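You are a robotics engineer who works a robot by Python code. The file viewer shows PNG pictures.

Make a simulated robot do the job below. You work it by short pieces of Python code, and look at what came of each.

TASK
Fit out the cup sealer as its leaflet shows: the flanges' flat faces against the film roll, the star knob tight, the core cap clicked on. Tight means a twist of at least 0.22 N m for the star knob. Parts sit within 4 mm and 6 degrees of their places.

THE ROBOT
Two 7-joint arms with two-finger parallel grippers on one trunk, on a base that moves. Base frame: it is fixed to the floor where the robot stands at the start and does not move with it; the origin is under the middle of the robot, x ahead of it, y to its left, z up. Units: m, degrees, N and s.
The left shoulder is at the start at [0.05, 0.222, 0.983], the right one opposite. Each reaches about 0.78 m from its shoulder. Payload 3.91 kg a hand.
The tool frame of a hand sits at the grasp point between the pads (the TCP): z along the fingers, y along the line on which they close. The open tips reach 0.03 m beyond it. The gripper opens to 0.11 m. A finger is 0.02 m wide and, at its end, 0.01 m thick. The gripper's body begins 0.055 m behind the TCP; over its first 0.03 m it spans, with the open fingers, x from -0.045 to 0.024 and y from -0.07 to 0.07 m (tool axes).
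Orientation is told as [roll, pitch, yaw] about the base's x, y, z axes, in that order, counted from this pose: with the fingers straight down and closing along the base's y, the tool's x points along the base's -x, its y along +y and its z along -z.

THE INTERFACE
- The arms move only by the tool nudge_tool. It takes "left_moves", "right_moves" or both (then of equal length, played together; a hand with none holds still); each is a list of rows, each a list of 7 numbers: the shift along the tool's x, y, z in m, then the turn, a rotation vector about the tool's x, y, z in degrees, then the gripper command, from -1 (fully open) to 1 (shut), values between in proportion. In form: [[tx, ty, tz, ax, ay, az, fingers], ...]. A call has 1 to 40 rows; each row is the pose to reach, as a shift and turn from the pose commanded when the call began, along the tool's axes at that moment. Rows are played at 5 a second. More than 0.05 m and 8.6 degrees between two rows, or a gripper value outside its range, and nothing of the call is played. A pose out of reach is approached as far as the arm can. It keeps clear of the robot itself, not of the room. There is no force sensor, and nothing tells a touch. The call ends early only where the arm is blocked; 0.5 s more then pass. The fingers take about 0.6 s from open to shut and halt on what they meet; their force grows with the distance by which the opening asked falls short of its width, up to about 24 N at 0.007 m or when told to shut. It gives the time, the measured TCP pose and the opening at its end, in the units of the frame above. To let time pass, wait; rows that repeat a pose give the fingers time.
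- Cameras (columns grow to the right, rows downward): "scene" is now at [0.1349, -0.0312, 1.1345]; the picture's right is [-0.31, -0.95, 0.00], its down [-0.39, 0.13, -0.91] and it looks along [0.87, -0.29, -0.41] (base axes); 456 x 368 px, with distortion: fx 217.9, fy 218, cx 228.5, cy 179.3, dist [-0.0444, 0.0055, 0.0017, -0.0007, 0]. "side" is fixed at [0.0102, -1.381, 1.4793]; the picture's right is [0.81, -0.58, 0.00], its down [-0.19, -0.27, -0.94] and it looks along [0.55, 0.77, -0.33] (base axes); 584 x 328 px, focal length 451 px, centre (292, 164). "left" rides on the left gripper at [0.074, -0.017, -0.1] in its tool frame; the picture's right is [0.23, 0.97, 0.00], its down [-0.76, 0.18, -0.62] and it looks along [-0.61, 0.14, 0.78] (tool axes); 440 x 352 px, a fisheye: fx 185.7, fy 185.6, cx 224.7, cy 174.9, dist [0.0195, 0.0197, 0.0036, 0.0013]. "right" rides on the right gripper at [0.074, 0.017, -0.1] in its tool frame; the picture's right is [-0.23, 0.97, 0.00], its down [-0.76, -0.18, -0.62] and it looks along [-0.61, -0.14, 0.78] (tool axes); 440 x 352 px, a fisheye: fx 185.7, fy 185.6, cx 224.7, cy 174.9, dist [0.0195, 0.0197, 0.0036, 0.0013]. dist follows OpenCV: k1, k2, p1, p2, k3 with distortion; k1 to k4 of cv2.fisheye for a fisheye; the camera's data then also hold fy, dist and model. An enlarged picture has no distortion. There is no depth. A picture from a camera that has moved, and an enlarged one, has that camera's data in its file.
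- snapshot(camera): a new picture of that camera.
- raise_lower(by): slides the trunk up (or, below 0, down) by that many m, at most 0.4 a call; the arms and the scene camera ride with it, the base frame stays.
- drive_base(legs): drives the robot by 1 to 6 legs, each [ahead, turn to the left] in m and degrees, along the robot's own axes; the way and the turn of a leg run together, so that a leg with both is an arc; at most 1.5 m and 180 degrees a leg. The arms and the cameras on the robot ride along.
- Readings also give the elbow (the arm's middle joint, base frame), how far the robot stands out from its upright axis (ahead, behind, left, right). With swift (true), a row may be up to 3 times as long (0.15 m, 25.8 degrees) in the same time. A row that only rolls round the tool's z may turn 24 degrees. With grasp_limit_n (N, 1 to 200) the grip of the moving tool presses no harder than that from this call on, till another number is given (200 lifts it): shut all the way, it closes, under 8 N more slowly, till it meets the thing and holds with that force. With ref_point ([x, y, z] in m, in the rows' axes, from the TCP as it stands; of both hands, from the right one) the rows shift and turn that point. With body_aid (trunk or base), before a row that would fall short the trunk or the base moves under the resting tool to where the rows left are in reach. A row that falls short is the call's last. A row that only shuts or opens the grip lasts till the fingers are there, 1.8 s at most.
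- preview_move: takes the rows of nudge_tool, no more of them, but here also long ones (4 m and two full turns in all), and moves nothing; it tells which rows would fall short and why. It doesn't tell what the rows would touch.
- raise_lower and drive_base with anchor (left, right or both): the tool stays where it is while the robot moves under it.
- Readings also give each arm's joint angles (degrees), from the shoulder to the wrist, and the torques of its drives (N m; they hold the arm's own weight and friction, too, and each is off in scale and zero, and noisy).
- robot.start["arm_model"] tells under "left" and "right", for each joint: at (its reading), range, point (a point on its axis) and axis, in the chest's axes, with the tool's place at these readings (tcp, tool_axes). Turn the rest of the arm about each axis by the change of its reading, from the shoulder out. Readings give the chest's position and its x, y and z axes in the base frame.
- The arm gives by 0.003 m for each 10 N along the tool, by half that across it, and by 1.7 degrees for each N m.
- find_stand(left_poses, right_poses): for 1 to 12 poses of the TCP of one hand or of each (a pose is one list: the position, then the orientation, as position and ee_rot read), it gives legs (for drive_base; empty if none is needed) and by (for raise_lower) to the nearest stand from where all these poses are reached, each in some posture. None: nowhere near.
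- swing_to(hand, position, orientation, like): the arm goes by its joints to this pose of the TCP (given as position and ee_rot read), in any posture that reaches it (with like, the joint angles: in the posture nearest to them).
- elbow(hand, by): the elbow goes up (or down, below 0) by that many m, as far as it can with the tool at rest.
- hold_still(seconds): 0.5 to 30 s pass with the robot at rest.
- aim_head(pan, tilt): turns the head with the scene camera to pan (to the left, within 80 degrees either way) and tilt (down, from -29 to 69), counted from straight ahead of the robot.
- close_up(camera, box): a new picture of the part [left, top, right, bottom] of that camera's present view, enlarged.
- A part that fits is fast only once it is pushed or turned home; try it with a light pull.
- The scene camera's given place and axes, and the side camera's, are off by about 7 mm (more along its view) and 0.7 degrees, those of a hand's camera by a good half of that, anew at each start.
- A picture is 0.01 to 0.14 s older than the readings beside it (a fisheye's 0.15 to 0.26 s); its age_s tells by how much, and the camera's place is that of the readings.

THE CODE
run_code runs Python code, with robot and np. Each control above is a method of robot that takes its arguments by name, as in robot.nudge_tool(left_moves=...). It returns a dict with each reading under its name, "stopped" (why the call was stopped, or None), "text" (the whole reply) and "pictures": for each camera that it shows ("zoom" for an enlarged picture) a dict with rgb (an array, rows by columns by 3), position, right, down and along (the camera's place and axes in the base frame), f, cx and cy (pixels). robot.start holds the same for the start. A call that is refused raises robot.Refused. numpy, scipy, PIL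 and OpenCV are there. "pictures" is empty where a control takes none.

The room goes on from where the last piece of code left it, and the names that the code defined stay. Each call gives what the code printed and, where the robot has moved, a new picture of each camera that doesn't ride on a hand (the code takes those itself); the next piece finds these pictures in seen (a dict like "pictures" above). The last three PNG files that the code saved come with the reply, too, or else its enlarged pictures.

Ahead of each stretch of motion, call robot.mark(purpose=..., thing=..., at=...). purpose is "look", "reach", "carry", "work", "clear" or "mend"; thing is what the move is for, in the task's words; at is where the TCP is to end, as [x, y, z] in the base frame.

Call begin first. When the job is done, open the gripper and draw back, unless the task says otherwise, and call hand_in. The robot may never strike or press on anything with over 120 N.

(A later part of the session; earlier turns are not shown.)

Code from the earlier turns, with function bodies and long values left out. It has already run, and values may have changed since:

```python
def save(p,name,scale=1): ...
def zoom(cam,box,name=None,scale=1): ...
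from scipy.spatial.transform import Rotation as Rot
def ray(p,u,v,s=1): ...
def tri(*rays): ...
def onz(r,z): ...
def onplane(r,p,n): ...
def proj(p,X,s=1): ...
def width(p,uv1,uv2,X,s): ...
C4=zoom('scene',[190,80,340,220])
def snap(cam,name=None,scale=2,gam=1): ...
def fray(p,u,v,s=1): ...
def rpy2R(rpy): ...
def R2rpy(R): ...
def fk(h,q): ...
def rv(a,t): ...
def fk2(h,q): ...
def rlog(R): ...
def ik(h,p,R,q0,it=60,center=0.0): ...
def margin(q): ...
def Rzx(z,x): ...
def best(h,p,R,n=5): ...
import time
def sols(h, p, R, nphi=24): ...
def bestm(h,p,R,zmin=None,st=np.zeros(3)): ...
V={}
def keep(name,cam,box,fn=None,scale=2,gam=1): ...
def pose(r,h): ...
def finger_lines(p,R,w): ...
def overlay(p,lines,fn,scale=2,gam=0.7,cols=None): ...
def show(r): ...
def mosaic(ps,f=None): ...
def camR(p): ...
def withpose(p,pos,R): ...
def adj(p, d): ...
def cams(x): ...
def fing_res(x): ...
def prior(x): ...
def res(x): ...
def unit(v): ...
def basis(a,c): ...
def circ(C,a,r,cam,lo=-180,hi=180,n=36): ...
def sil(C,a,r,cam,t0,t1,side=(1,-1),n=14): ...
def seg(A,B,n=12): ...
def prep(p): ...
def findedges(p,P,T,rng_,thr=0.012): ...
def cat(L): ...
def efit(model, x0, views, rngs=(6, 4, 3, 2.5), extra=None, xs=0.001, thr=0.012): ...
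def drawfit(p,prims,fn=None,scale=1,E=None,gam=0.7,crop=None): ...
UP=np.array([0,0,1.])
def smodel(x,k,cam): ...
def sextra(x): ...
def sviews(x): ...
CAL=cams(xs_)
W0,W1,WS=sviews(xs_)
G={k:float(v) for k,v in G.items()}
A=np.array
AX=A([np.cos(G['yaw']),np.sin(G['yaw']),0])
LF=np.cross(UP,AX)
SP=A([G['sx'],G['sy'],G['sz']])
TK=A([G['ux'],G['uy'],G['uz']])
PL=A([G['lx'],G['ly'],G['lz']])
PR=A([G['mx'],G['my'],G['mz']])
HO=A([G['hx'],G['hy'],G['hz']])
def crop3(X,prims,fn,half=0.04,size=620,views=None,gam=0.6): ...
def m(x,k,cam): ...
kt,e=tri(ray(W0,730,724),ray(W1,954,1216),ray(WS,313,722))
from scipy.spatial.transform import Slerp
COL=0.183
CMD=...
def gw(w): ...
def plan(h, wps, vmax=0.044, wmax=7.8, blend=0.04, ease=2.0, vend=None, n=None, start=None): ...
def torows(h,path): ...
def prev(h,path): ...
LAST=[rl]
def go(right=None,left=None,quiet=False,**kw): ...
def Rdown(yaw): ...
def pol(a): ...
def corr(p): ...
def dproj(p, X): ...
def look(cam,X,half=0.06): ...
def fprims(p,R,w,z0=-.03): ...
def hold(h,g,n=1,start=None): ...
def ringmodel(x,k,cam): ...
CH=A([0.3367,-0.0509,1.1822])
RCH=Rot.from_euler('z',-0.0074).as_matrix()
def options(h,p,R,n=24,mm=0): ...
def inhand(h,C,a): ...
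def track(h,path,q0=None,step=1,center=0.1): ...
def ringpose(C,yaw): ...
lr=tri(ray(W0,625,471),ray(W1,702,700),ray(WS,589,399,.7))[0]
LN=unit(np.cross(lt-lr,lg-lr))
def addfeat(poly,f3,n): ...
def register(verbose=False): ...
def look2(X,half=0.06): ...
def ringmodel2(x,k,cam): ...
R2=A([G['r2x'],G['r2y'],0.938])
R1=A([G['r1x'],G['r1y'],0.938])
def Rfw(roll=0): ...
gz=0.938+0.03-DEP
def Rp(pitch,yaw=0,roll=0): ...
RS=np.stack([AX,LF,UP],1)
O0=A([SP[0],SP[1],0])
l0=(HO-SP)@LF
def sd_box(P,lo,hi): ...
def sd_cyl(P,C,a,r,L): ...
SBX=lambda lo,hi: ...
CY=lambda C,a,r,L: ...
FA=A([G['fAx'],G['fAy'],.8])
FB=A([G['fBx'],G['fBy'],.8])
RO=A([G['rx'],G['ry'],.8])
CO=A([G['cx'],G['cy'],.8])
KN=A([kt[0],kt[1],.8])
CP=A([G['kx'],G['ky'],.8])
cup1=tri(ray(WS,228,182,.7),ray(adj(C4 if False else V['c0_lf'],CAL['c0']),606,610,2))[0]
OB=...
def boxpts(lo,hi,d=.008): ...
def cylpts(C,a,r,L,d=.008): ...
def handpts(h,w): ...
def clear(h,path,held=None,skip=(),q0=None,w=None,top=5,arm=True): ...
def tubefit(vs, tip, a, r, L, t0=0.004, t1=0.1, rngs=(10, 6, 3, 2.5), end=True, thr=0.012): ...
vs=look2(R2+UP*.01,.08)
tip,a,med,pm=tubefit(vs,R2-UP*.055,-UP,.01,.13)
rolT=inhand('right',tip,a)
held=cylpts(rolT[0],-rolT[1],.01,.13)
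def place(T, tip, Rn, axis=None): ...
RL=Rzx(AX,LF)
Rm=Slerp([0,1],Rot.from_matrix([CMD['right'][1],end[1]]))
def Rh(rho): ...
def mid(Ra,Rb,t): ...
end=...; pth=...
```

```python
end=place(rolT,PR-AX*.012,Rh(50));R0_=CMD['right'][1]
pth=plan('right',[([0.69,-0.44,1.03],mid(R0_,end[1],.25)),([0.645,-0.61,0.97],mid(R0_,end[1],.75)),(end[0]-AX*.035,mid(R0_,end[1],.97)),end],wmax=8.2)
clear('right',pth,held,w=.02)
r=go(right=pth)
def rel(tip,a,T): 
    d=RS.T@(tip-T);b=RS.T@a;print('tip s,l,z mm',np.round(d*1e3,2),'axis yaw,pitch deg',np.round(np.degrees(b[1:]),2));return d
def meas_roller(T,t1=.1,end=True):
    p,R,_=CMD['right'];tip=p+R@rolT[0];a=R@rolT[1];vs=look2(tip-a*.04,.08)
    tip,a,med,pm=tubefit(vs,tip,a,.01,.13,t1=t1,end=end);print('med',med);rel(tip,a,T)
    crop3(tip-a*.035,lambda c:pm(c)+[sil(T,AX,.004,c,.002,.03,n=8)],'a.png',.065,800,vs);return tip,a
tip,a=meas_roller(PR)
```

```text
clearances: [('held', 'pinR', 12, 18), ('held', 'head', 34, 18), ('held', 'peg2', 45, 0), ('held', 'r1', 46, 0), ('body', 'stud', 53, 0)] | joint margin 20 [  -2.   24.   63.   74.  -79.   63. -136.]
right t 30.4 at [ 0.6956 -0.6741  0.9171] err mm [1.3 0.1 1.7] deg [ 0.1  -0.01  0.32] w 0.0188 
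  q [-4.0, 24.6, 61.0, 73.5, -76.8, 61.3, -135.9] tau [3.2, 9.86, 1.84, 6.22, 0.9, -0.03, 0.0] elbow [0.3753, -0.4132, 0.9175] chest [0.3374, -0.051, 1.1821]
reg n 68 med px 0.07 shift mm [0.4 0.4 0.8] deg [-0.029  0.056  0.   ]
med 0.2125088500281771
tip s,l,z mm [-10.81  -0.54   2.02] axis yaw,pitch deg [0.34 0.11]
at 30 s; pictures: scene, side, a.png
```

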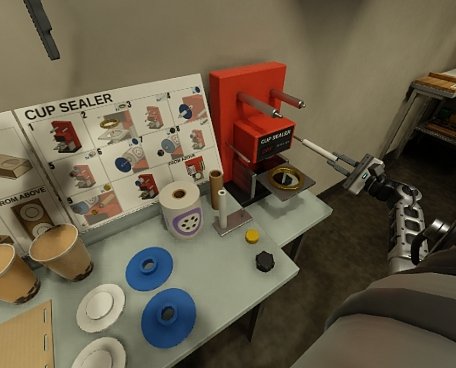

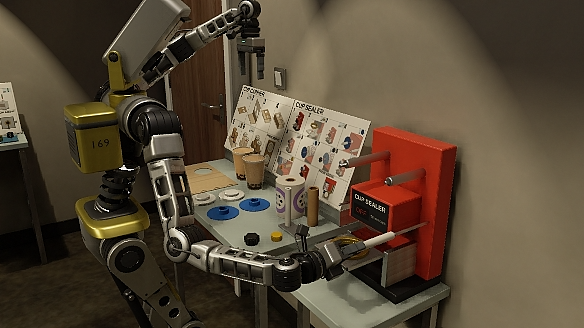

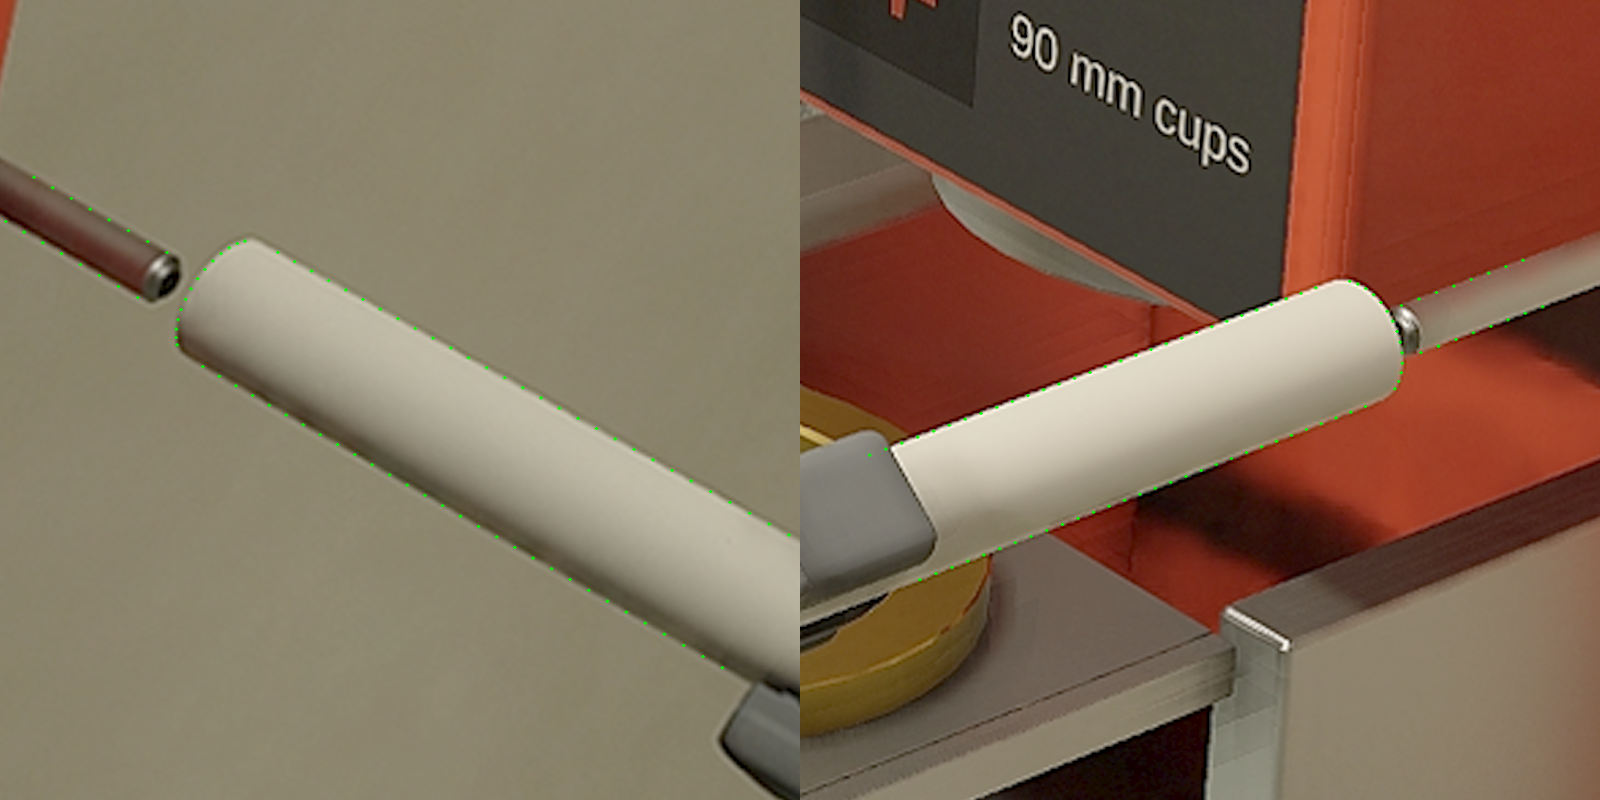

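```python
def corrected(h,tip,a,T,axis=None,rot=True):
    # commanded pose that takes the measured tip to T and the measured axis onto axis
    p,R,_=CMD[h];D=Rot.align_vectors([AX if axis is None else axis],[a])[0].as_matrix() if rot else np.eye(3)
    return (A(T)+D@(p-tip),D@R)
robot.mark(purpose='work',thing='guide roller',at=list(PR-AX*.005))
e1=corrected('right',tip,a,PR-AX*.005);e2=corrected('right',tip,a,PR+AX*.02)
pth=plan('right',[e1],n=2,ease=0)+plan('right',[e2],vmax=.008,ease=1,start=[*e1,1.0])
r=go(right=pth)
tip,a=meas_roller(PR)
```

```text
right t 32.2 at [ 0.725  -0.6753  0.9154] err mm [-0.1 -1.7  1.7] deg [ 0.1  -0.05  0.12] w 0.0188 
  q [0.0, 25.6, 57.4, 70.8, -78.4, 58.4, -136.7] tau [4.42, 9.78, 1.6, 6.37, 0.82, -0.15, 0.04] elbow [0.3952, -0.4163, 0.9215] chest [0.3375, -0.051, 1.1821]
reg n 68 med px 0.1 shift mm [0.3 0.3 0.6] deg [-0.021  0.037  0.013]
med 0.19973173050133533
tip s,l,z mm [19.92  0.36 -0.34] axis yaw,pitch deg [-0.15  0.1 ]
at 32 s; pictures: scene, side, a.png
```

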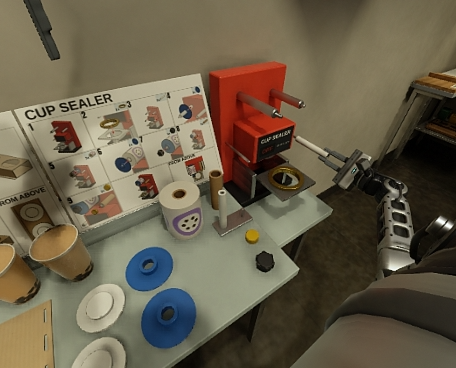

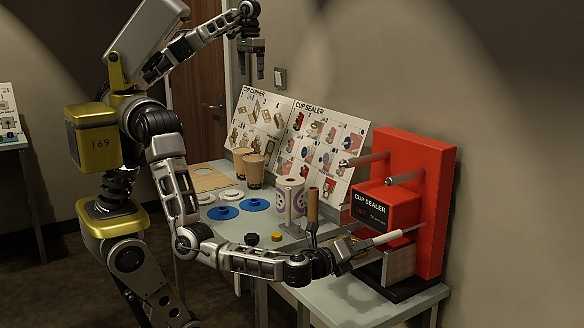

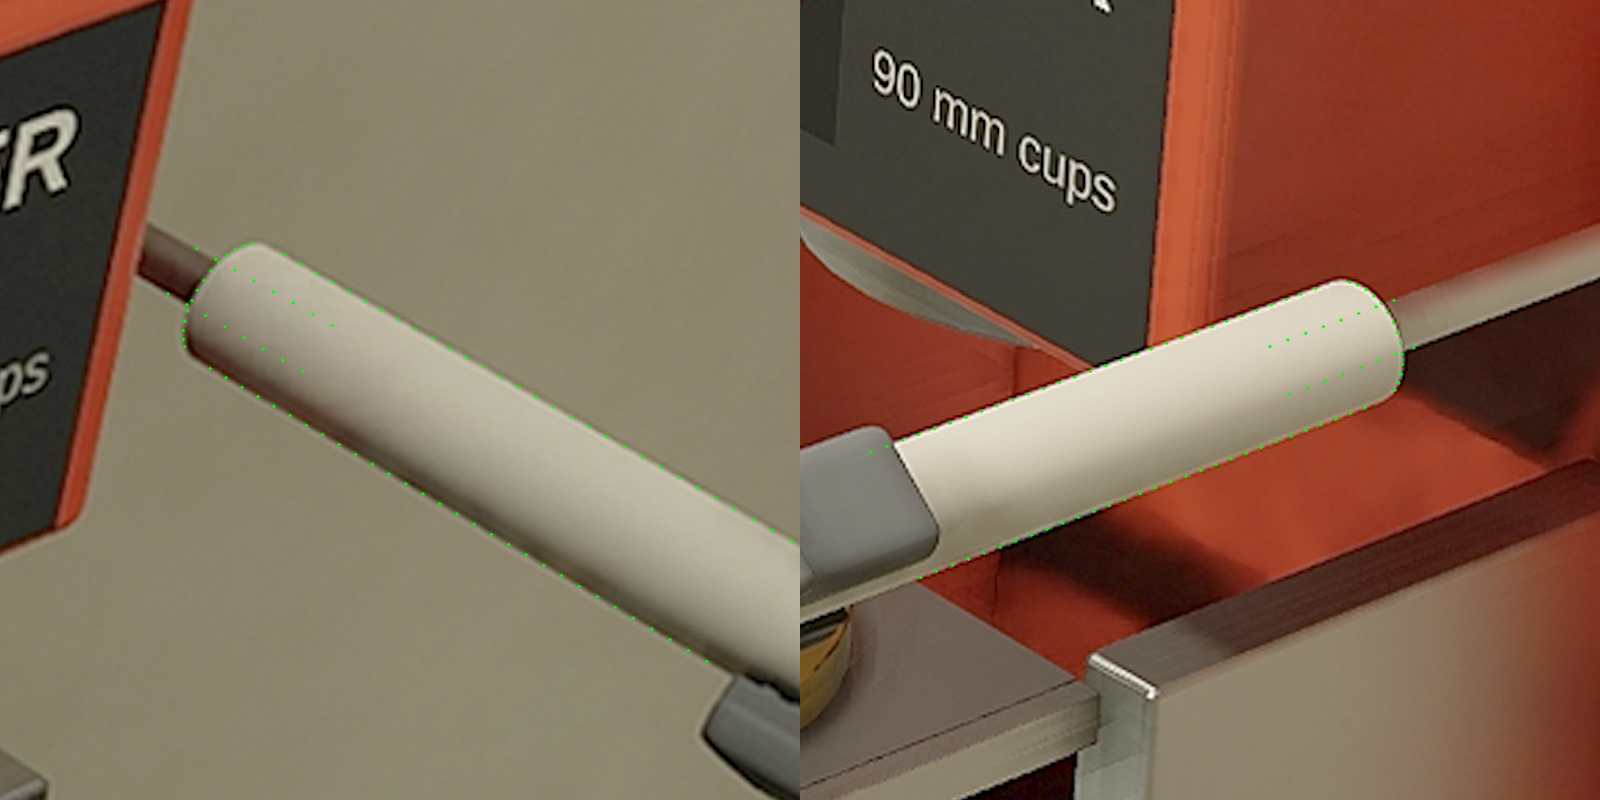

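```python
SEAT=COL-(PR-SP)@AX
e=CMD['right'][0]+AX*(SEAT+.0012-.0199)-LF*.0005+UP*.0004
r=go(right=plan('right',[(e,)],vmax=.02,ease=2))
vs=look2(PR+AX*.07,.08)
tip,a,med,pm=tubefit(vs,PR+AX*SEAT,AX,.01,.13);rel(tip,a,PR);print(SEAT,med)
crop3(PR+AX*.06,pm,'a.png',.075,700,vs)
```

```text
right t 34.1 at [ 0.8405 -0.6784  0.9146] err mm [ 0.5 -1.4  0.5] deg [-0.   -0.05  0.22] w 0.0188 
  q [20.3, 31.0, 46.0, 50.0, -82.5, 52.6, -144.6] tau [9.75, 8.97, 0.34, 6.17, 0.77, -0.04, -0.02] elbow [0.4843, -0.4416, 0.9545] chest [0.3368, -0.0509, 1.1829]
reg n 68 med px 0.13 shift mm [ 0.1  0.5 -0.1] deg [0.008 0.049 0.025]
tip s,l,z mm [136.89   2.7   -2.2 ] axis yaw,pitch deg [ 1.8  -1.38]
0.13365953058126517 0.25235086323516526
at 34 s; pictures: scene, side, a.png
```

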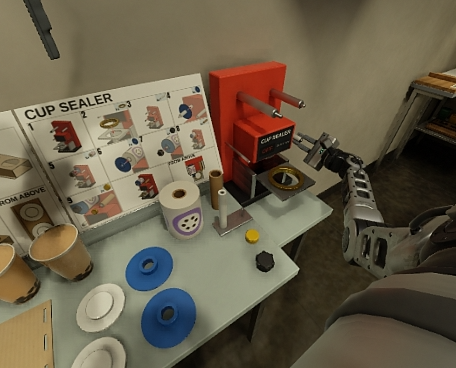

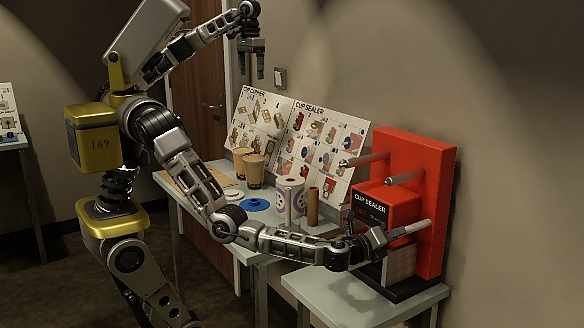

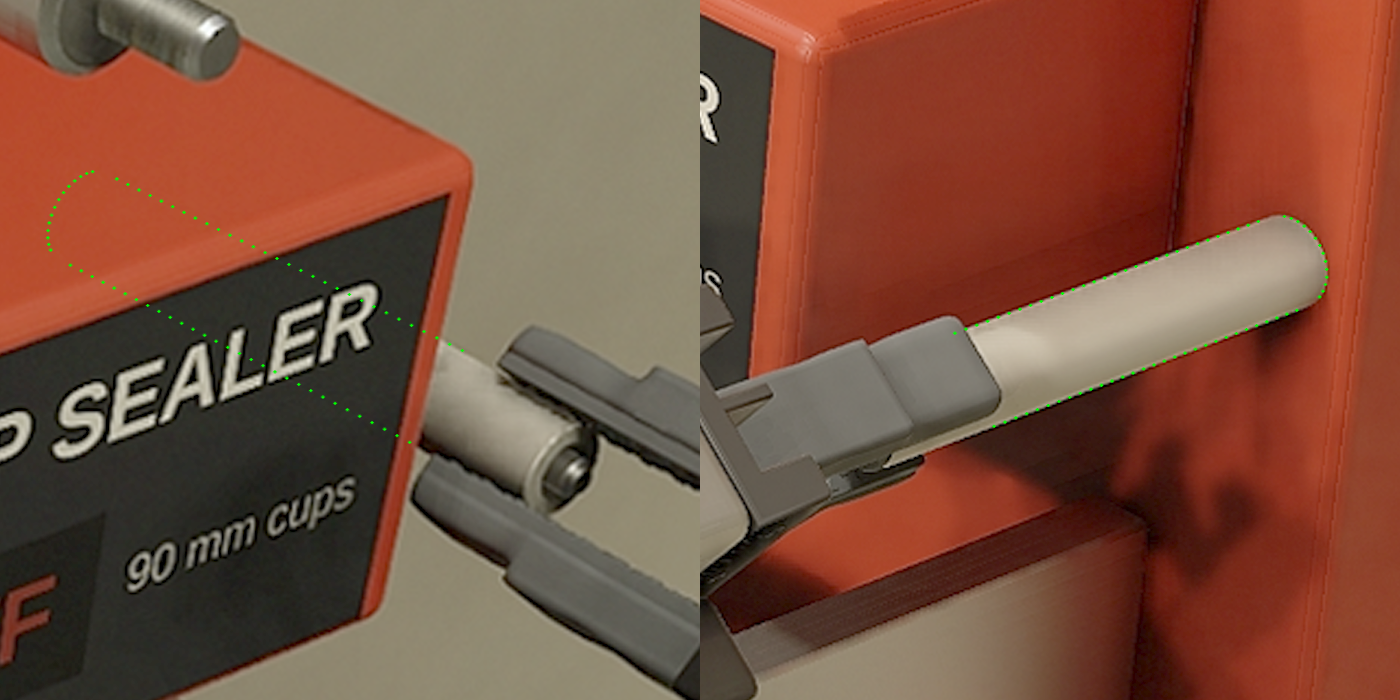

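```python
def sfit(vs,T,s0,r,lo=-70,hi=70,rngs=(8,4,2.5),thr=.008):
    x,med,E,so=efit(lambda x,k,cam:[circ(T+AX*x[0],AX,r,cam,lo,hi,30)],[s0],lambda x:vs,rngs=rngs,thr=thr);return round(float(x[0]),5),round(float(med),2)
print('far end',sfit(vs[1:],PR,SEAT,.01),'near end',sfit(vs[:1],PR,.004,.0098,110,250))
crop3(PR+AX*.004,lambda c:[circ(PR+AX*.0037,AX,.0095,c),circ(PR,AX,.003,c,n=12)],'a.png',.025,500,vs)
```

```text
far end (0.13308, 0.06) near end (0.00352, 0.25)
at 34 s; pictures: a.png
```

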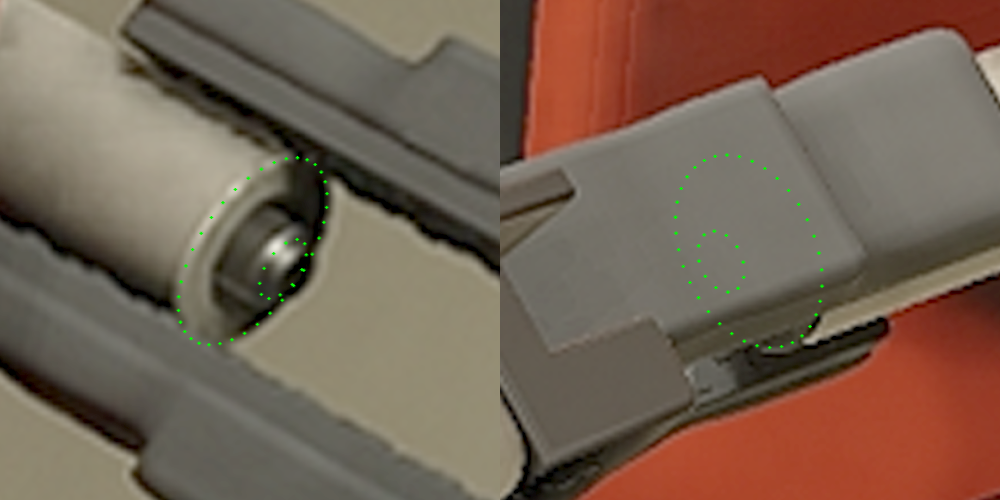

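```python
OB['rollerR']=CY(PR+AX*.0037,AX,.01,.13)
p0,R0_,_=CMD['right'];op=hold('right',gw(.031),2)
Rt=Rdown(-10)
pth=op+plan('right',[(p0-AX*.07,),([0.70,-0.62,0.96],mid(R0_,Rt,.3),gw(.04)),([0.69,-0.42,1.02],mid(R0_,Rt,.8)),([R1[0]-.01,R1[1]-.01,1.01],mid(R0_,Rt,.98)),(R1+UP*.045,Rt)],start=op[-1],wmax=8.2,blend=.035)
q=clear('right',pth);track('right',pth,step=4);prev('right',pth)
s=[A([*R1[:2],gz+.045]),Rt,1.]
for rho in(20,50):
    end=place(rolT,PL-AX*.012,Rh(rho))
    p2=plan('right',[([0.69,-0.33,1.0],mid(Rt,end[1],.2)),([0.65,-0.42,0.95],mid(Rt,end[1],.75)),(end[0]-AX*.03,mid(Rt,end[1],.97)),end],wmax=8.2,start=s)
    ins=plan('right',[(end[0]+AX*.146,)],start=p2[-1],vmax=.03)
    clear('right',p2+ins,held,skip=('pinL','r1','column'),w=.03,q0=q);track('right',p2+ins,q,step=5)
```

```text
clearances: [('fing', 'rollerR', 5, 2), ('fing', 'head', 8, 0), ('fing', 'pinR', 11, 2), ('body', 'tray', 15, 0), ('fing', 'r1', 18, 22)] | joint margin 9 [ -52.  138.   37.  106.  -68.   60. -125.]
   0 [ 0.84  -0.677  0.914] [  20.   31.   46.   50.  -83.   52. -145.] m 27 e 0.0 elbow [ 0.48 -0.44  0.95]
   4 [ 0.765 -0.671  0.918] [   5.   29.   52.   66.  -81.   57. -138.] m 34 e 0.0 elbow [ 0.42 -0.43  0.93]
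   8 [ 0.71  -0.628  0.954] [  -9.   38.   53.   80.  -82.   74. -140.] m 32 e 0.0 elbow [ 0.36 -0.47  0.96]
   12 [ 0.696 -0.543  0.983] [ -18.   47.   48.  100.  -88.   84. -137.] m 31 e 0.0 elbow [ 0.34 -0.5   0.99]
   16 [ 0.691 -0.449  1.011] [ -19.   66.   35.  116.  -89.   88. -130.] m 27 e 0.0 elbow [ 0.36 -0.55  1.07]
   20 [ 0.751 -0.322  1.009] [ -42.  132.   31.  111.  -65.   59. -126.] m 15 e 0.0 elbow [ 0.54 -0.49  1.32]
   22 [ 0.768 -0.3    0.983] [ -52.  138.   37.  106.  -68.   60. -125.] m 9 e 0.0 elbow [ 0.57 -0.47  1.31]
23 rows: every row is in reach
  clearances: [('fing', 'head', 4, 28), ('held', 'peg1', 15, 0), ('held', 'head', 22, 25), ('body', 'tray', 33, 28), ('body', 'peg2', 33, 26)] | joint margin 12 [  -3.   13.   21.   97. -100.   20.  -85.]
   0 [ 0.763 -0.302  0.992] [ -51.  135.   38.  108.  -68.   61. -124.] m 12 e 0.0 elbow [ 0.56 -0.48  1.31]
   5 [ 0.686 -0.338  0.995] [ -26.   88.   23.  128.  -81.   63. -108.] m 16 e 0.0 elbow [ 0.4  -0.57  1.17]
   10 [ 0.668 -0.38   0.972] [ -35.   44.   40.  128.  -87.   65. -108.] m 16 e 0.0 elbow [ 0.28 -0.49  1.01]
   15 [ 0.652 -0.42   0.949] [ -37.   16.   44.  125.  -80.   53. -109.] m 19 e 0.0 elbow [ 0.23 -0.37  0.95]
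   20 [ 0.691 -0.448  0.915] [ -28.    1.   37.  117.  -81.   32. -102.] m 24 e 0.0 elbow [ 0.26 -0.29  0.91]
   25 [ 0.788 -0.451  0.915] [-14.  11.  25. 106. -94.  21. -88.] m 34 e 0.0 elbow [ 0.33 -0.34  0.9 ]
   28 [ 0.846 -0.452  0.915] [  -3.   13.   21.   97. -100.   20.  -85.] m 36 e 0.0 elbow [ 0.39 -0.35  0.89]
  clearances: [('fing', 'head', 7, 26), ('held', 'peg1', 15, 0), ('held', 'head', 22, 23), ('body', 'tray', 34, 26), ('fing', 'leaflet', 41, 26)] | joint margin 10 [  -3.   11.   23.   97. -102.   22. -115.]
   0 [ 0.763 -0.302  0.993] [ -51.  135.   38.  108.  -68.   61. -124.] m 12 e 0.0 elbow [ 0.56 -0.48  1.31]
   5 [ 0.684 -0.343  0.993] [ -23.   79.   23.  132.  -93.   68. -107.] m 12 e 0.0 elbow [ 0.38 -0.57  1.13]
   10 [ 0.664 -0.389  0.967] [ -37.   34.   41.  133.  -98.   62. -117.] m 11 e 0.0 elbow [ 0.25 -0.45  0.98]
   15 [ 0.658 -0.432  0.935] [ -34.    7.   43.  125.  -88.   47. -128.] m 19 e 0.0 elbow [ 0.23 -0.32  0.93]
   20 [ 0.707 -0.448  0.915] [ -26.    2.   35.  116.  -85.   30. -128.] m 25 e 0.0 elbow [ 0.27 -0.29  0.91]
   25 [ 0.839 -0.452  0.915] [  -4.   11.   23.   98. -101.   22. -115.] m 34 e 0.0 elbow [ 0.38 -0.34  0.89]
   26 [ 0.846 -0.452  0.915] [  -3.   11.   23.   97. -102.   22. -115.] m 34 e 0.0 elbow [ 0.39 -0.34  0.89]
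at 34 s; pictures: scene, side
```

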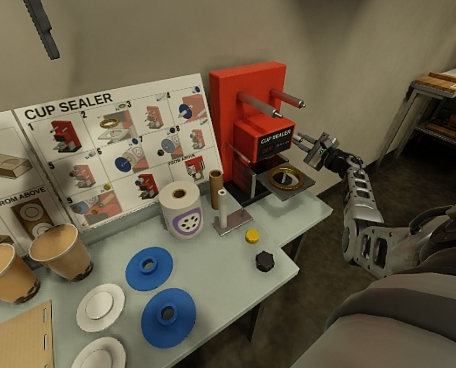

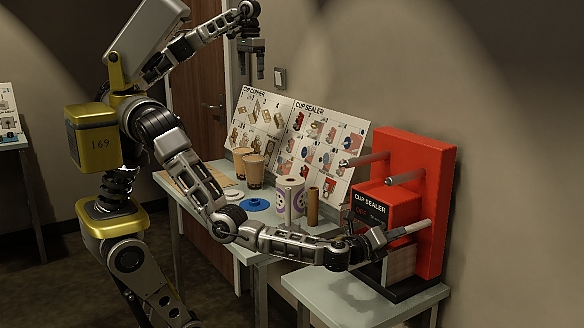

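```python
for f1,f2,xm in[(.15,.45,.74),(.25,.6,.74),(.1,.3,.73)]:
    pth=op+plan('right',[(p0-AX*.07,),([xm,-0.60,0.95],mid(R0_,Rt,f1),gw(.04)),([xm-.01,-0.40,1.0],mid(R0_,Rt,f2)),([R1[0]-.005,R1[1]-.005,1.01],mid(R0_,Rt,.97)),(R1+UP*.045,Rt)],start=op[-1],wmax=8.2,blend=.035)
    q=clear('right',pth);track('right',pth,step=4)
```

```text
clearances: [('fing', 'rollerR', 5, 2), ('fing', 'head', 8, 0), ('fing', 'pinR', 11, 2), ('body', 'tray', 15, 0), ('fing', 'r1', 18, 22)] | joint margin 9 [  66.   52.  -61.  106. -101.  103. -121.]
   0 [ 0.84  -0.677  0.914] [  20.   31.   46.   50.  -83.   52. -145.] m 27 e 0.0 elbow [ 0.48 -0.44  0.95]
   4 [ 0.767 -0.663  0.92 ] [   5.   27.   52.   69.  -81.   56. -137.] m 35 e 0.0 elbow [ 0.42 -0.42  0.93]
   8 [ 0.737 -0.531  0.967] [ -13.   29.   46.  103.  -91.   64. -125.] m 41 e 0.0 elbow [ 0.34 -0.43  0.93]
   12 [ 0.732 -0.394  1.001] [ -13.   44.   30.  124. -103.   74. -110.] m 20 e 0.0 elbow [ 0.36 -0.49  0.98]
   16 [ 0.747 -0.351  1.005] [  18.   63.   -6.  119. -100.   86. -111.] m 25 e 0.0 elbow [ 0.45 -0.54  1.06]
   20 [ 0.762 -0.309  1.008] [  59.   54.  -47.  109. -101.  106. -119.] m 9 e 0.0 elbow [ 0.55 -0.51  1.1 ]
   22 [ 0.768 -0.3    0.983] [  66.   52.  -61.  106. -101.  103. -121.] m 12 e 0.0 elbow [ 0.57 -0.5   1.11]
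  clearances: [('fing', 'rollerR', 5, 2), ('fing', 'head', 8, 0), ('fing', 'pinR', 11, 2), ('body', 'tray', 15, 0), ('fing', 'r1', 18, 22)] | joint margin 9 [  66.   52.  -61.  106. -101.  103. -121.]
   0 [ 0.84  -0.677  0.914] [  20.   31.   46.   50.  -83.   52. -145.] m 27 e 0.0 elbow [ 0.48 -0.44  0.95]
   4 [ 0.769 -0.668  0.918] [   6.   28.   52.   66.  -81.   57. -138.] m 34 e 0.0 elbow [ 0.42 -0.43  0.93]
   8 [ 0.741 -0.596  0.951] [  -7.   35.   47.   85.  -86.   69. -136.] m 36 e 0.0 elbow [ 0.37 -0.46  0.95]
   12 [ 0.733 -0.465  0.984] [ -13.   45.   36.  111.  -96.   76. -124.] m 33 e 0.0 elbow [ 0.35 -0.49  0.98]
   16 [ 0.741 -0.37   1.003] [  12.   65.   -0.  119.  -97.   84. -114.] m 25 e 0.0 elbow [ 0.43 -0.54  1.06]
   20 [ 0.762 -0.31   1.008] [  59.   54.  -47.  110. -101.  106. -119.] m 9 e 0.0 elbow [ 0.55 -0.51  1.1 ]
   22 [ 0.768 -0.3    0.983] [  66.   52.  -61.  106. -101.  103. -121.] m 12 e 0.0 elbow [ 0.57 -0.5   1.11]
  clearances: [('fing', 'rollerR', 5, 2), ('fing', 'head', 8, 0), ('fing', 'pinR', 11, 2), ('body', 'tray', 15, 0), ('fing', 'r1', 18, 24)] | joint margin 9 [  67.   52.  -62.  106. -101.  103. -121.]
   0 [ 0.84  -0.677  0.914] [  20.   31.   46.   50.  -83.   52. -145.] m 27 e 0.0 elbow [ 0.48 -0.44  0.95]
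   4 [ 0.765 -0.662  0.921] [   4.   27.   52.   70.  -81.   56. -136.] m 36 e 0.0 elbow [ 0.41 -0.42  0.92]
   8 [ 0.725 -0.509  0.973] [ -16.   22.   47.  111.  -93.   58. -119.] m 33 e 0.0 elbow [ 0.32 -0.4   0.92]
   12 [ 0.725 -0.389  1.001] [ -17.   33.   34.  129. -107.   67. -105.] m 15 e 0.0 elbow [ 0.33 -0.44  0.94]
   16 [ 0.74  -0.356  1.005] [   0.   55.   13.  124. -103.   80. -107.] m 20 e 0.0 elbow [ 0.4  -0.52  1.02]
   20 [ 0.755 -0.324  1.008] [  42.   58.  -28.  115. -102.   99. -114.] m 16 e 0.0 elbow [ 0.51 -0.52  1.07]
   24 [ 0.768 -0.3    0.983] [  67.   52.  -62.  106. -101.  103. -121.] m 12 e 0.0 elbow [ 0.57 -0.5   1.11]
at 34 s; pictures: none, as the robot has not moved
```

```python
robot.mark(purpose='clear',thing='guide roller',at=list(p0-AX*.05))
a1=op+plan('right',[(p0-AX*.05,)],start=op[-1],vmax=.03,ease=1)
r=go(right=a1,quiet=True)
robot.mark(purpose='reach',thing='second guide roller',at=[*R1[:2],gz])
pth=plan('right',[([.75,-0.655,0.925],mid(R0_,Rt,.1)),([.735,-0.59,0.95],mid(R0_,Rt,.27),gw(.04)),([.73,-0.40,1.0],mid(R0_,Rt,.6)),([R1[0]-.003,R1[1]-.003,1.005],mid(R0_,Rt,.99)),([R1[0],R1[1]+.0005,gz],Rt)],wmax=8.2,blend=.03,ease=2.5)
clear('right',pth)
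r=go(right=pth)
vs=look2(R1,.04)
crop3(R1,lambda c:fprims(*CMD['right'][:2],r['right_gripper_width'])+[circ(R1,UP,.01,c,n=20)],'a.png',.04,600,vs)
```

```text
clearances: [('fing', 'r1', 10, 20), ('body', 'tray', 17, 0), ('fing', 'roll', 26, 20), ('fing', 'pinR', 31, 0), ('fing', 'rollerR', 33, 0)] | joint margin 8 [  64.   52.  -65.  105. -104.   98. -122.]
right t 40.3 at [ 0.7691 -0.2995  0.9468] err mm [ 0.9 -0.  -0.2] deg [-0.02 -0.1  -0.2 ] w 0.0398 
  q [59.9, 51.1, -59.4, 105.4, -106.4, 100.5, -122.6] tau [11.39, 2.92, 5.73, 2.02, 0.02, -0.06, 0.05] elbow [0.5615, -0.4966, 1.0893] chest [0.3369, -0.0501, 1.1806]
reg n 54 med px 0.11 shift mm [ 0.3  0.4 -0.9] deg [-0.008  0.037  0.012]
at 40 s; pictures: scene, side, a.png
```

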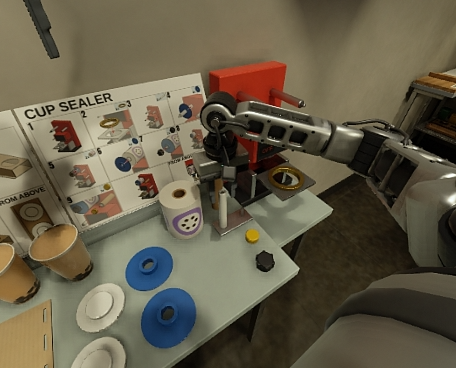

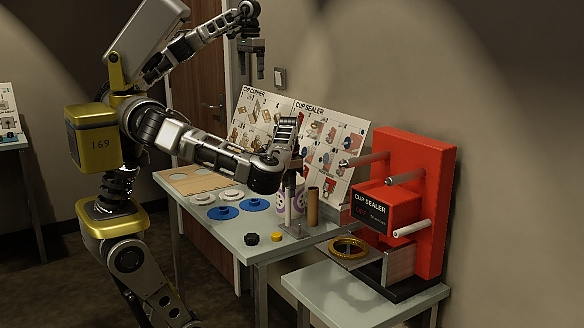

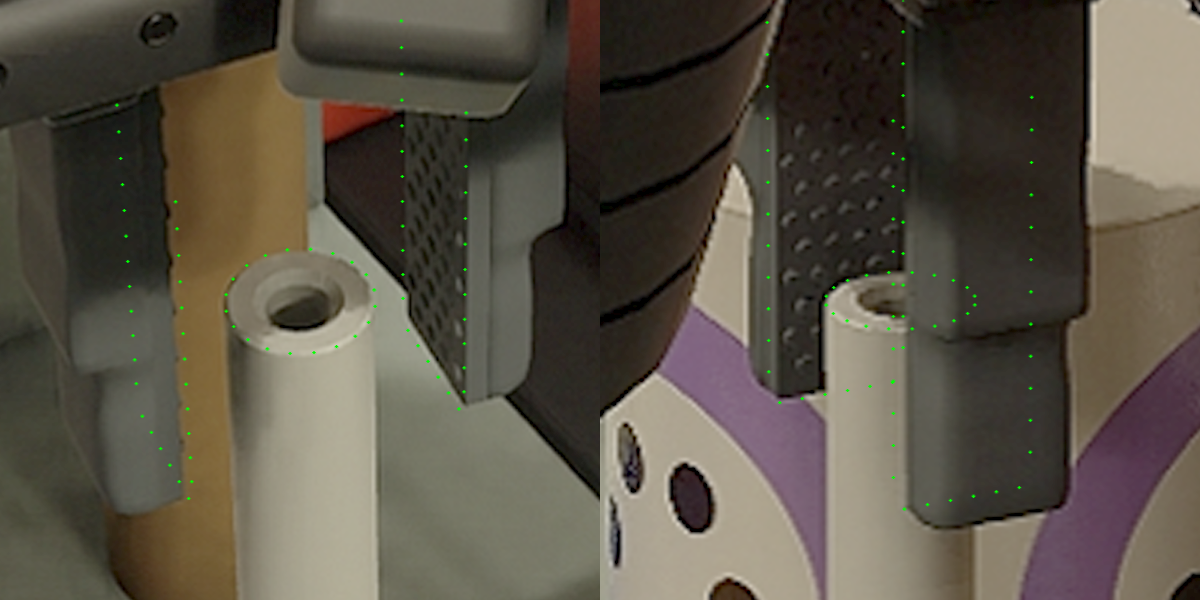

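```python
r=go(right=hold('right',1,1))
rolT=inhand('right',R1-UP*.13,-UP);held=cylpts(rolT[0],-rolT[1],.01,.13)
robot.mark(purpose='carry',thing='second guide roller',at=list(PL-AX*.005))
p0=CMD['right'][0];end=place(rolT,PL-AX*.012,Rh(50))
up=[[p0+UP*z,Rt,1.] for z in(.006,.02,.04)]
pth=up+plan('right',[(p0+UP*.068+A([-.012,-.005,0]),),([0.695,-0.345,1.0],mid(Rt,end[1],.22)),([0.66,-0.425,0.95],mid(Rt,end[1],.75)),(end[0]-AX*.028,mid(Rt,end[1],.97)),end],wmax=8.2,start=up[-1],blend=.03,ease=1.5)
del OB['r1']
clear('right',pth[3:],held,w=.02);track('right',pth,step=4);prev('right',pth);
```

```text
right t 40.9 at [ 0.7684 -0.3007  0.9471] err mm [ 0.2 -1.2  0.1] deg [-0.02 -0.1  -0.2 ] w 0.0189 
  q [59.8, 51.3, -59.3, 105.5, -106.4, 100.5, -122.6] tau [12.39, 1.95, 5.26, 1.49, 0.02, 0.01, 0.03] elbow [0.5593, -0.4935, 1.0886] chest [0.3369, -0.0502, 1.1806]
  row 15 ik err 0.0122
  row 16 ik err 0.0422
  row 17 ik err 0.0852
  row 18 ik err 0.1264
  row 19 ik err 0.1423
  clearances: [('held', 'pinL', 12, 19), ('held', 'peg1', 21, 0), ('held', 'head', 34, 19), ('held', 'peg2', 48, 10), ('held', 'core', 49, 11)] | joint margin 0 [ 142.  147. -147.  121.  -34.    7. -167.]
   0 [ 0.768 -0.299  0.953] [  63.   52.  -62.  106. -105.  100. -122.] m 15 e 0.0 elbow [ 0.56 -0.5   1.1 ]
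   4 [ 0.748 -0.31   1.013] [  76.   60.  -69.  112.  -93.   98. -117.] m 17 e 0.0 elbow [ 0.55 -0.52  1.15]
   8 [ 0.693 -0.35   0.997] [  63.   92.  -67.  129.  -87.   60. -110.] m 15 e 0.0 elbow [ 0.39 -0.57  1.19]
   12 [ 0.678 -0.385  0.975] [  59.  109.  -85.  132.  -73.   18. -120.] m 12 e 0.0 elbow [ 0.32 -0.56  1.22]
   16 [ 0.663 -0.419  0.954] [ 108.  127. -138.  129.  -45.   11. -153.] m 9 e 0.0 elbow [ 0.23 -0.52  1.12]
   20 [ 0.67  -0.444  0.921] [ 133.  147. -147.  122.  -36.   12. -165.] m 0 e 85.2 elbow [ 0.22 -0.44  1.  ]
   22 [ 0.699 -0.448  0.915] [ 142.  147. -147.  121.  -34.    7. -167.] m 0 e 142.3 elbow [ 0.25 -0.44  0.98]
23 rows: right hand would fall short: row 20, 21, 22, 23 (row 20: joint 2, 3 at its end (1 is at the shoulder); short by 0.012 m and 8.0 degrees; another posture of the arm reaches the last pose; with body_aid the robot looks for a place from which the rows are in reach)
at 41 s; pictures: scene, side
```

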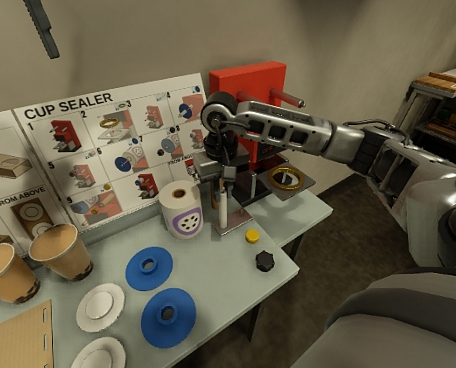

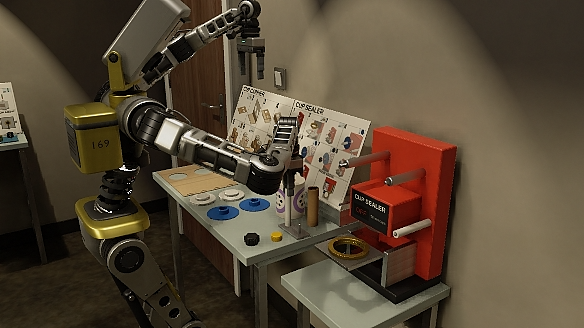

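```python
def evalpath(h,path,held=None,skip=(),w=None,q0=None,i0=0,i1=None,center=.1):
    q=A(q0 if q0 is not None else LAST[0][h+'_joint angles'],float);mm=99;tr=0;jmax=0
    for p,R,g in path:
        qn,e,P=ik(h,RCH.T@(p-CH),RCH.T@R,q,it=12,center=center);tr+=np.abs(qn-q).sum();jmax=max(jmax,np.abs(qn-q).max());q=qn;mm=min(mm,margin(q).min())
        if e>2e-3:return -9,0,tr,q,jmax
    pts=np.vstack(list(handpts(h,w or .04).values()))[::5]
    if held is not None:pts=np.vstack([pts,held[::2]])
    P=np.vstack([p+pts@R.T for p,R,g in path[i0:i1]])
    return mm,min(f(P).min() for n,f in OB.items() if n not in skip),tr,q,jmax
def search(make,x0,sig,score,n=120,seed=0):
    rg=np.random.default_rng(seed);x=A(x0,float);b=score(make(x));t0=time.time()
    for i in range(n):
        y=x+rg.normal(size=len(x))*A(sig)*(1 if b[0]<-50 else rg.choice([.25,.6]));s=score(make(y))
        if s[0]>b[0]:x,b=y,s
        if time.time()-t0>45:break
    print('search',i,np.round(x,3),b);return x
def make(x):
    f=np.clip(x[6:8],.02,.95)
    return up+plan('right',[(p0+UP*.064+A([-.008,-.005,0]),mid(Rt,end[1],.02)),(x[0:3],mid(Rt,end[1],f[0])),(x[3:6],mid(Rt,end[1],f[1])),(end[0]-AX*.028,mid(Rt,end[1],.97)),end],wmax=8.2,start=up[-1],blend=.03,ease=1.5)
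def score(pth):
    mm,cl,tr,q,jm=evalpath('right',pth,held,w=.02,i0=4,i1=-3)
    return (-100 if mm<0 else min(mm,14)+min(cl,.028)*1000-len(pth)*.7-tr*.01-jm*.1),round(mm),round(cl,3),len(pth),np.round(q),round(jm)
for x0 in([.72,-.36,.99,.68,-.43,.94,.35,.75],[.73,-.40,.98,.68,-.46,.94,.3,.75]):
    x=search(make,x0,[.025]*6+[.1,.1],score,n=70)
    pth=make(x);prev('right',pth)
```

```text
search 69 [ 0.666 -0.341  0.977  0.668 -0.476  0.963  0.47   0.875] (np.float64(10.168372852262301), 5, np.float64(0.028), 22, array([  47.,   87., -113.,  117.,  -75.,  -70.,  -83.]), 13)
22 rows: every row is in reach
search 69 [ 0.711 -0.364  0.977  0.665 -0.466  0.902  0.512  0.853] (np.float64(8.122929696163505), 13, np.float64(0.017), 22, array([  37.,   87., -102.,  117.,  -75.,  -70.,  -83.]), 14)
22 rows: every row is in reach
at 41 s; pictures: scene, side
```

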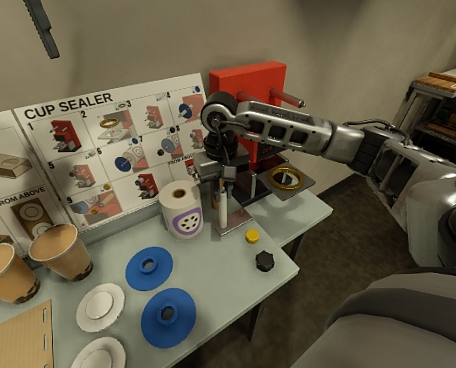

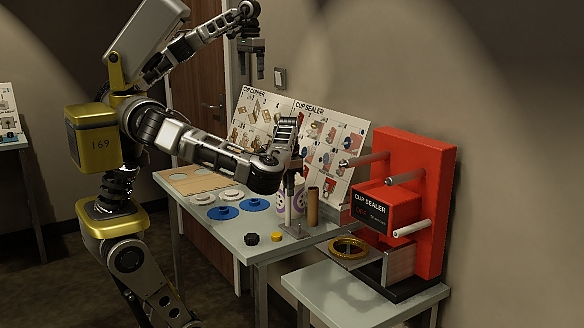

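```python
x=search(make,[.69,-.355,.98,.66,-.465,.935,.49,.86],[.02]*6+[.08,.08],score,n=110,seed=3)
pth=make(x);ins=plan('right',[(end[0]+AX*.146,)],start=pth[-1],vmax=.03)
clear('right',pth,held,w=.02,skip=('peg1','stand'));q=track('right',pth+ins,step=3);prev('right',pth+ins)
print([np.round(p+R@rolT[0],3).tolist() for p,R,g in pth[2:8]])
```

```text
search 109 [ 0.701 -0.361  0.98   0.648 -0.459  0.926  0.51   0.905] (np.float64(17.35080178420149), 11, np.float64(0.028), 22, array([  43.,   87., -108.,  117.,  -75.,  -70.,  -83.]), 12)
  clearances: [('held', 'pinL', 12, 21), ('held', 'table', 14, 0), ('held', 'core', 28, 13), ('held', 'roll', 32, 10), ('held', 'head', 34, 21)] | joint margin 11 [  46.   87. -112.  117.  -75.  -70.  -83.]
   0 [ 0.768 -0.299  0.953] [  63.   52.  -62.  106. -105.  100. -122.] m 15 e 0.0 elbow [ 0.56 -0.5   1.1 ]
   3 [ 0.764 -0.302  0.999] [  73.   55.  -68.  108.  -96.   99. -119.] m 16 e 0.0 elbow [ 0.56 -0.51  1.14]
   6 [ 0.741 -0.322  1.001] [  67.   73.  -64.  119.  -92.   78. -110.] m 25 e 0.0 elbow [ 0.48 -0.55  1.15]
   9 [ 0.72  -0.343  0.99 ] [  57.   92.  -66.  128.  -90.   46. -103.] m 16 e 0.0 elbow [ 0.4  -0.57  1.18]
   12 [ 0.699 -0.365  0.978] [ 50. 105. -78. 133. -94.  10. -93.] m 11 e 0.0 elbow [ 0.34 -0.57  1.22]
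   15 [ 0.675 -0.408  0.954] [ 45. 107. -96. 129. -95. -25. -89.] m 15 e 0.0 elbow [ 0.33 -0.56  1.23]
   18 [ 0.653 -0.451  0.93 ] [  43.  101. -110.  122.  -91.  -57.  -82.] m 22 e 0.0 elbow [ 0.35 -0.57  1.2 ]
   21 [ 0.699 -0.448  0.915] [  46.   87. -112.  117.  -75.  -70.  -83.] m 27 e 0.0 elbow [ 0.4  -0.57  1.15]
   24 [ 0.758 -0.449  0.915] [  51.   81. -107.  111.  -69.  -63.  -83.] m 33 e 0.0 elbow [ 0.43 -0.57  1.14]
   27 [ 0.838 -0.451  0.915] [  56.   72. -103.   98.  -64.  -54.  -83.] m 44 e 0.0 elbow [ 0.47 -0.55  1.12]
   28 [ 0.845 -0.451  0.915] [  56.   71. -103.   97.  -64.  -54.  -83.] m 44 e 0.0 elbow [ 0.47 -0.55  1.12]
29 rows: every row is in reach
[[0.768, -0.3, 0.848], [0.766, -0.3, 0.86], [0.764, -0.297, 0.87], [0.766, -0.292, 0.869], [0.769, -0.289, 0.869], [0.772, -0.287, 0.871]]
at 41 s; pictures: scene, side
```

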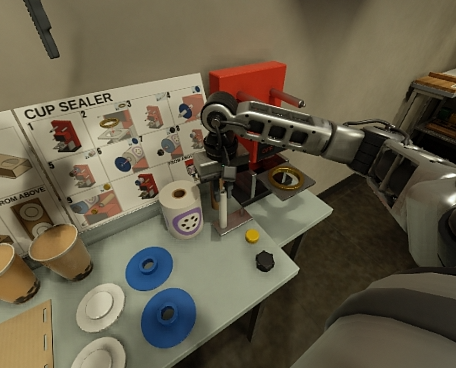

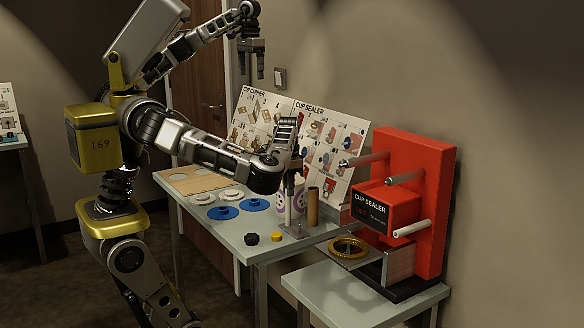

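```python
r=go(right=pth)
tip,a=meas_roller(PL)
```

```text
right t 45.8 at [ 0.6996 -0.4472  0.9171] err mm [0.1 0.5 1.6] deg [ 0.    0.15 -0.22] w 0.0189 
  q [36.8, 86.6, -102.0, 117.1, -75.1, -69.8, -83.2] tau [3.81, 6.75, 3.11, 2.05, -0.47, -0.99, 0.06] elbow [0.4018, -0.5715, 1.1517] chest [0.3365, -0.0501, 1.184]
reg n 68 med px 0.1 shift mm [0.3 0.4 2.1] deg [-0.017  0.045  0.008]
med 0.24025394999095237
tip s,l,z mm [-11.39  -0.44   1.56] axis yaw,pitch deg [-0.37  0.09]
at 46 s; pictures: scene, side, a.png
```

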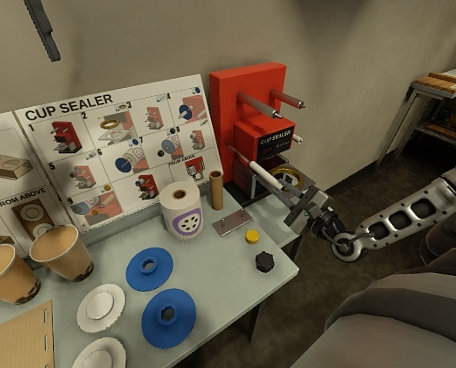

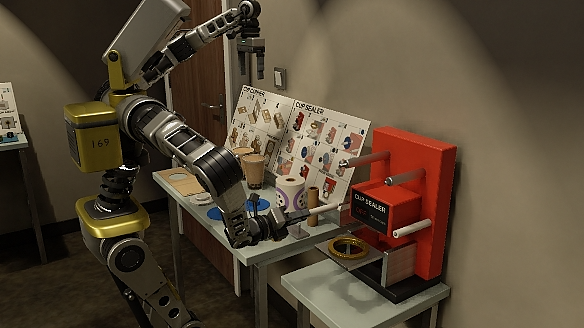

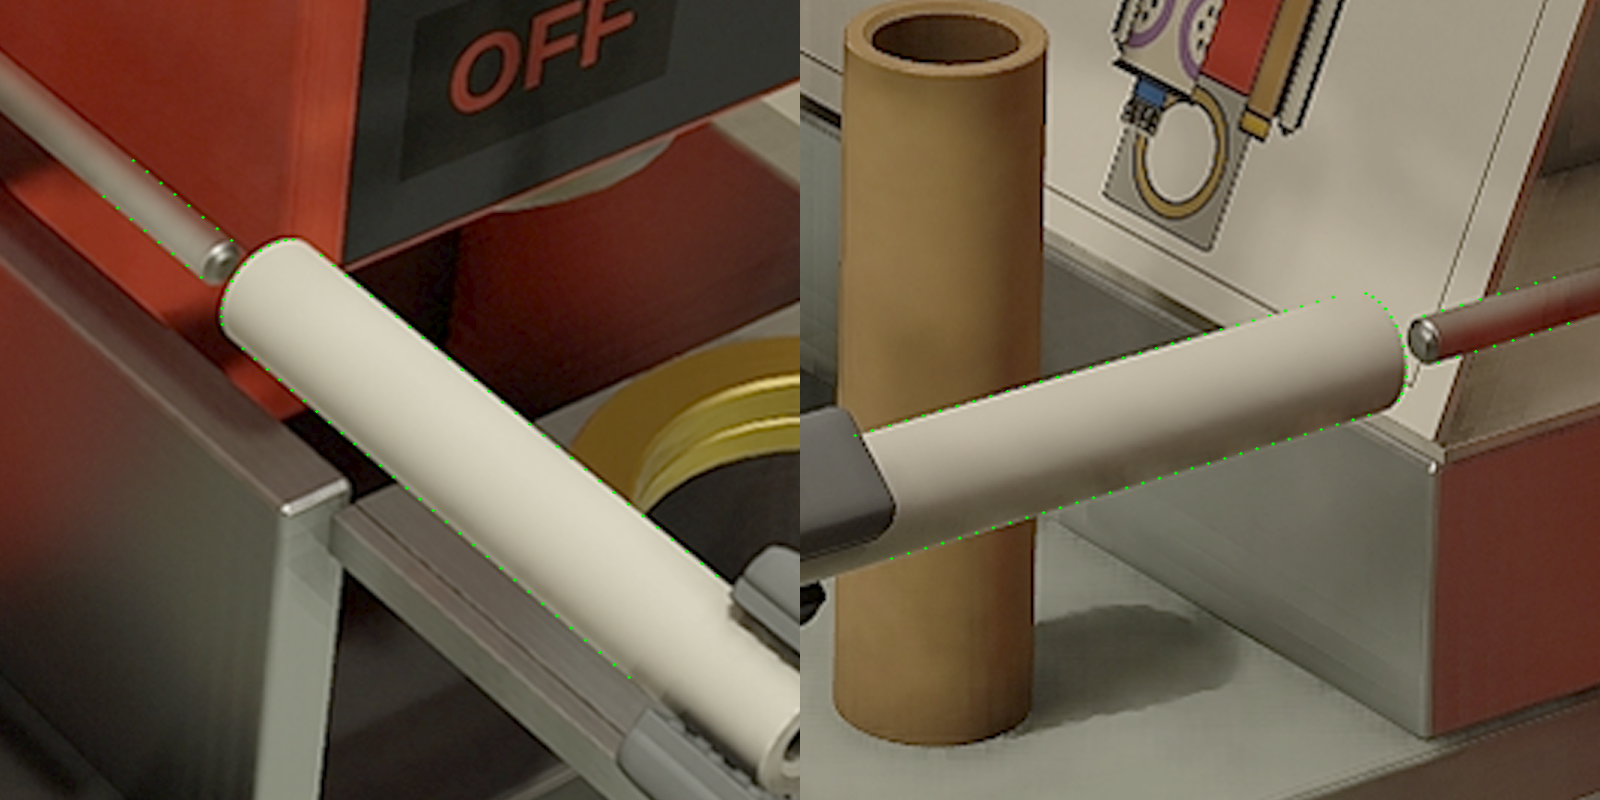

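```python
def stroke(h,tip,a,T,ss,g=1.0):
    return [[*corrected(h,tip,a,T+AX*s),g] for s in ss]
robot.mark(purpose='work',thing='second guide roller',at=list(PL-AX*.005))
pth=stroke('right',tip,a,PL,[-.008,-.005,-.001,.004,.012,.025,.043,.063,.083,.102,.118,.129,SEAT+.001])
r=go(right=pth)
vs=look2(PL+AX*.06,.08)
print('far end',sfit(vs[:1],PL,SEAT,.01),'near end',sfit(vs[:1],PL,.004,.0098,110,250))
crop3(PL+AX*.06,lambda c:[circ(PL+AX*.0037,AX,.0095,c),circ(PL+AX*SEAT,AX,.01,c,-80,80,12)],'a.png',.075,700,vs)
```

```text
right t 48.7 at [ 0.8451 -0.4524  0.9148] err mm [-0.4 -0.6  0.7] deg [-0.   -0.09 -0.22] w 0.0189 
  q [46.2, 71.6, -91.2, 96.6, -65.8, -50.7, -83.9] tau [8.89, 5.54, 5.73, 1.45, -0.25, -0.82, -0.03] elbow [0.4623, -0.5475, 1.1062] chest [0.3362, -0.0501, 1.1841]
reg n 65 med px 0.1 shift mm [-0.1  0.1  2.2] deg [-0.007  0.02   0.019]
far end (0.13326, 0.27) near end (0.00364, 0.25)
at 49 s; pictures: scene, side, a.png
```

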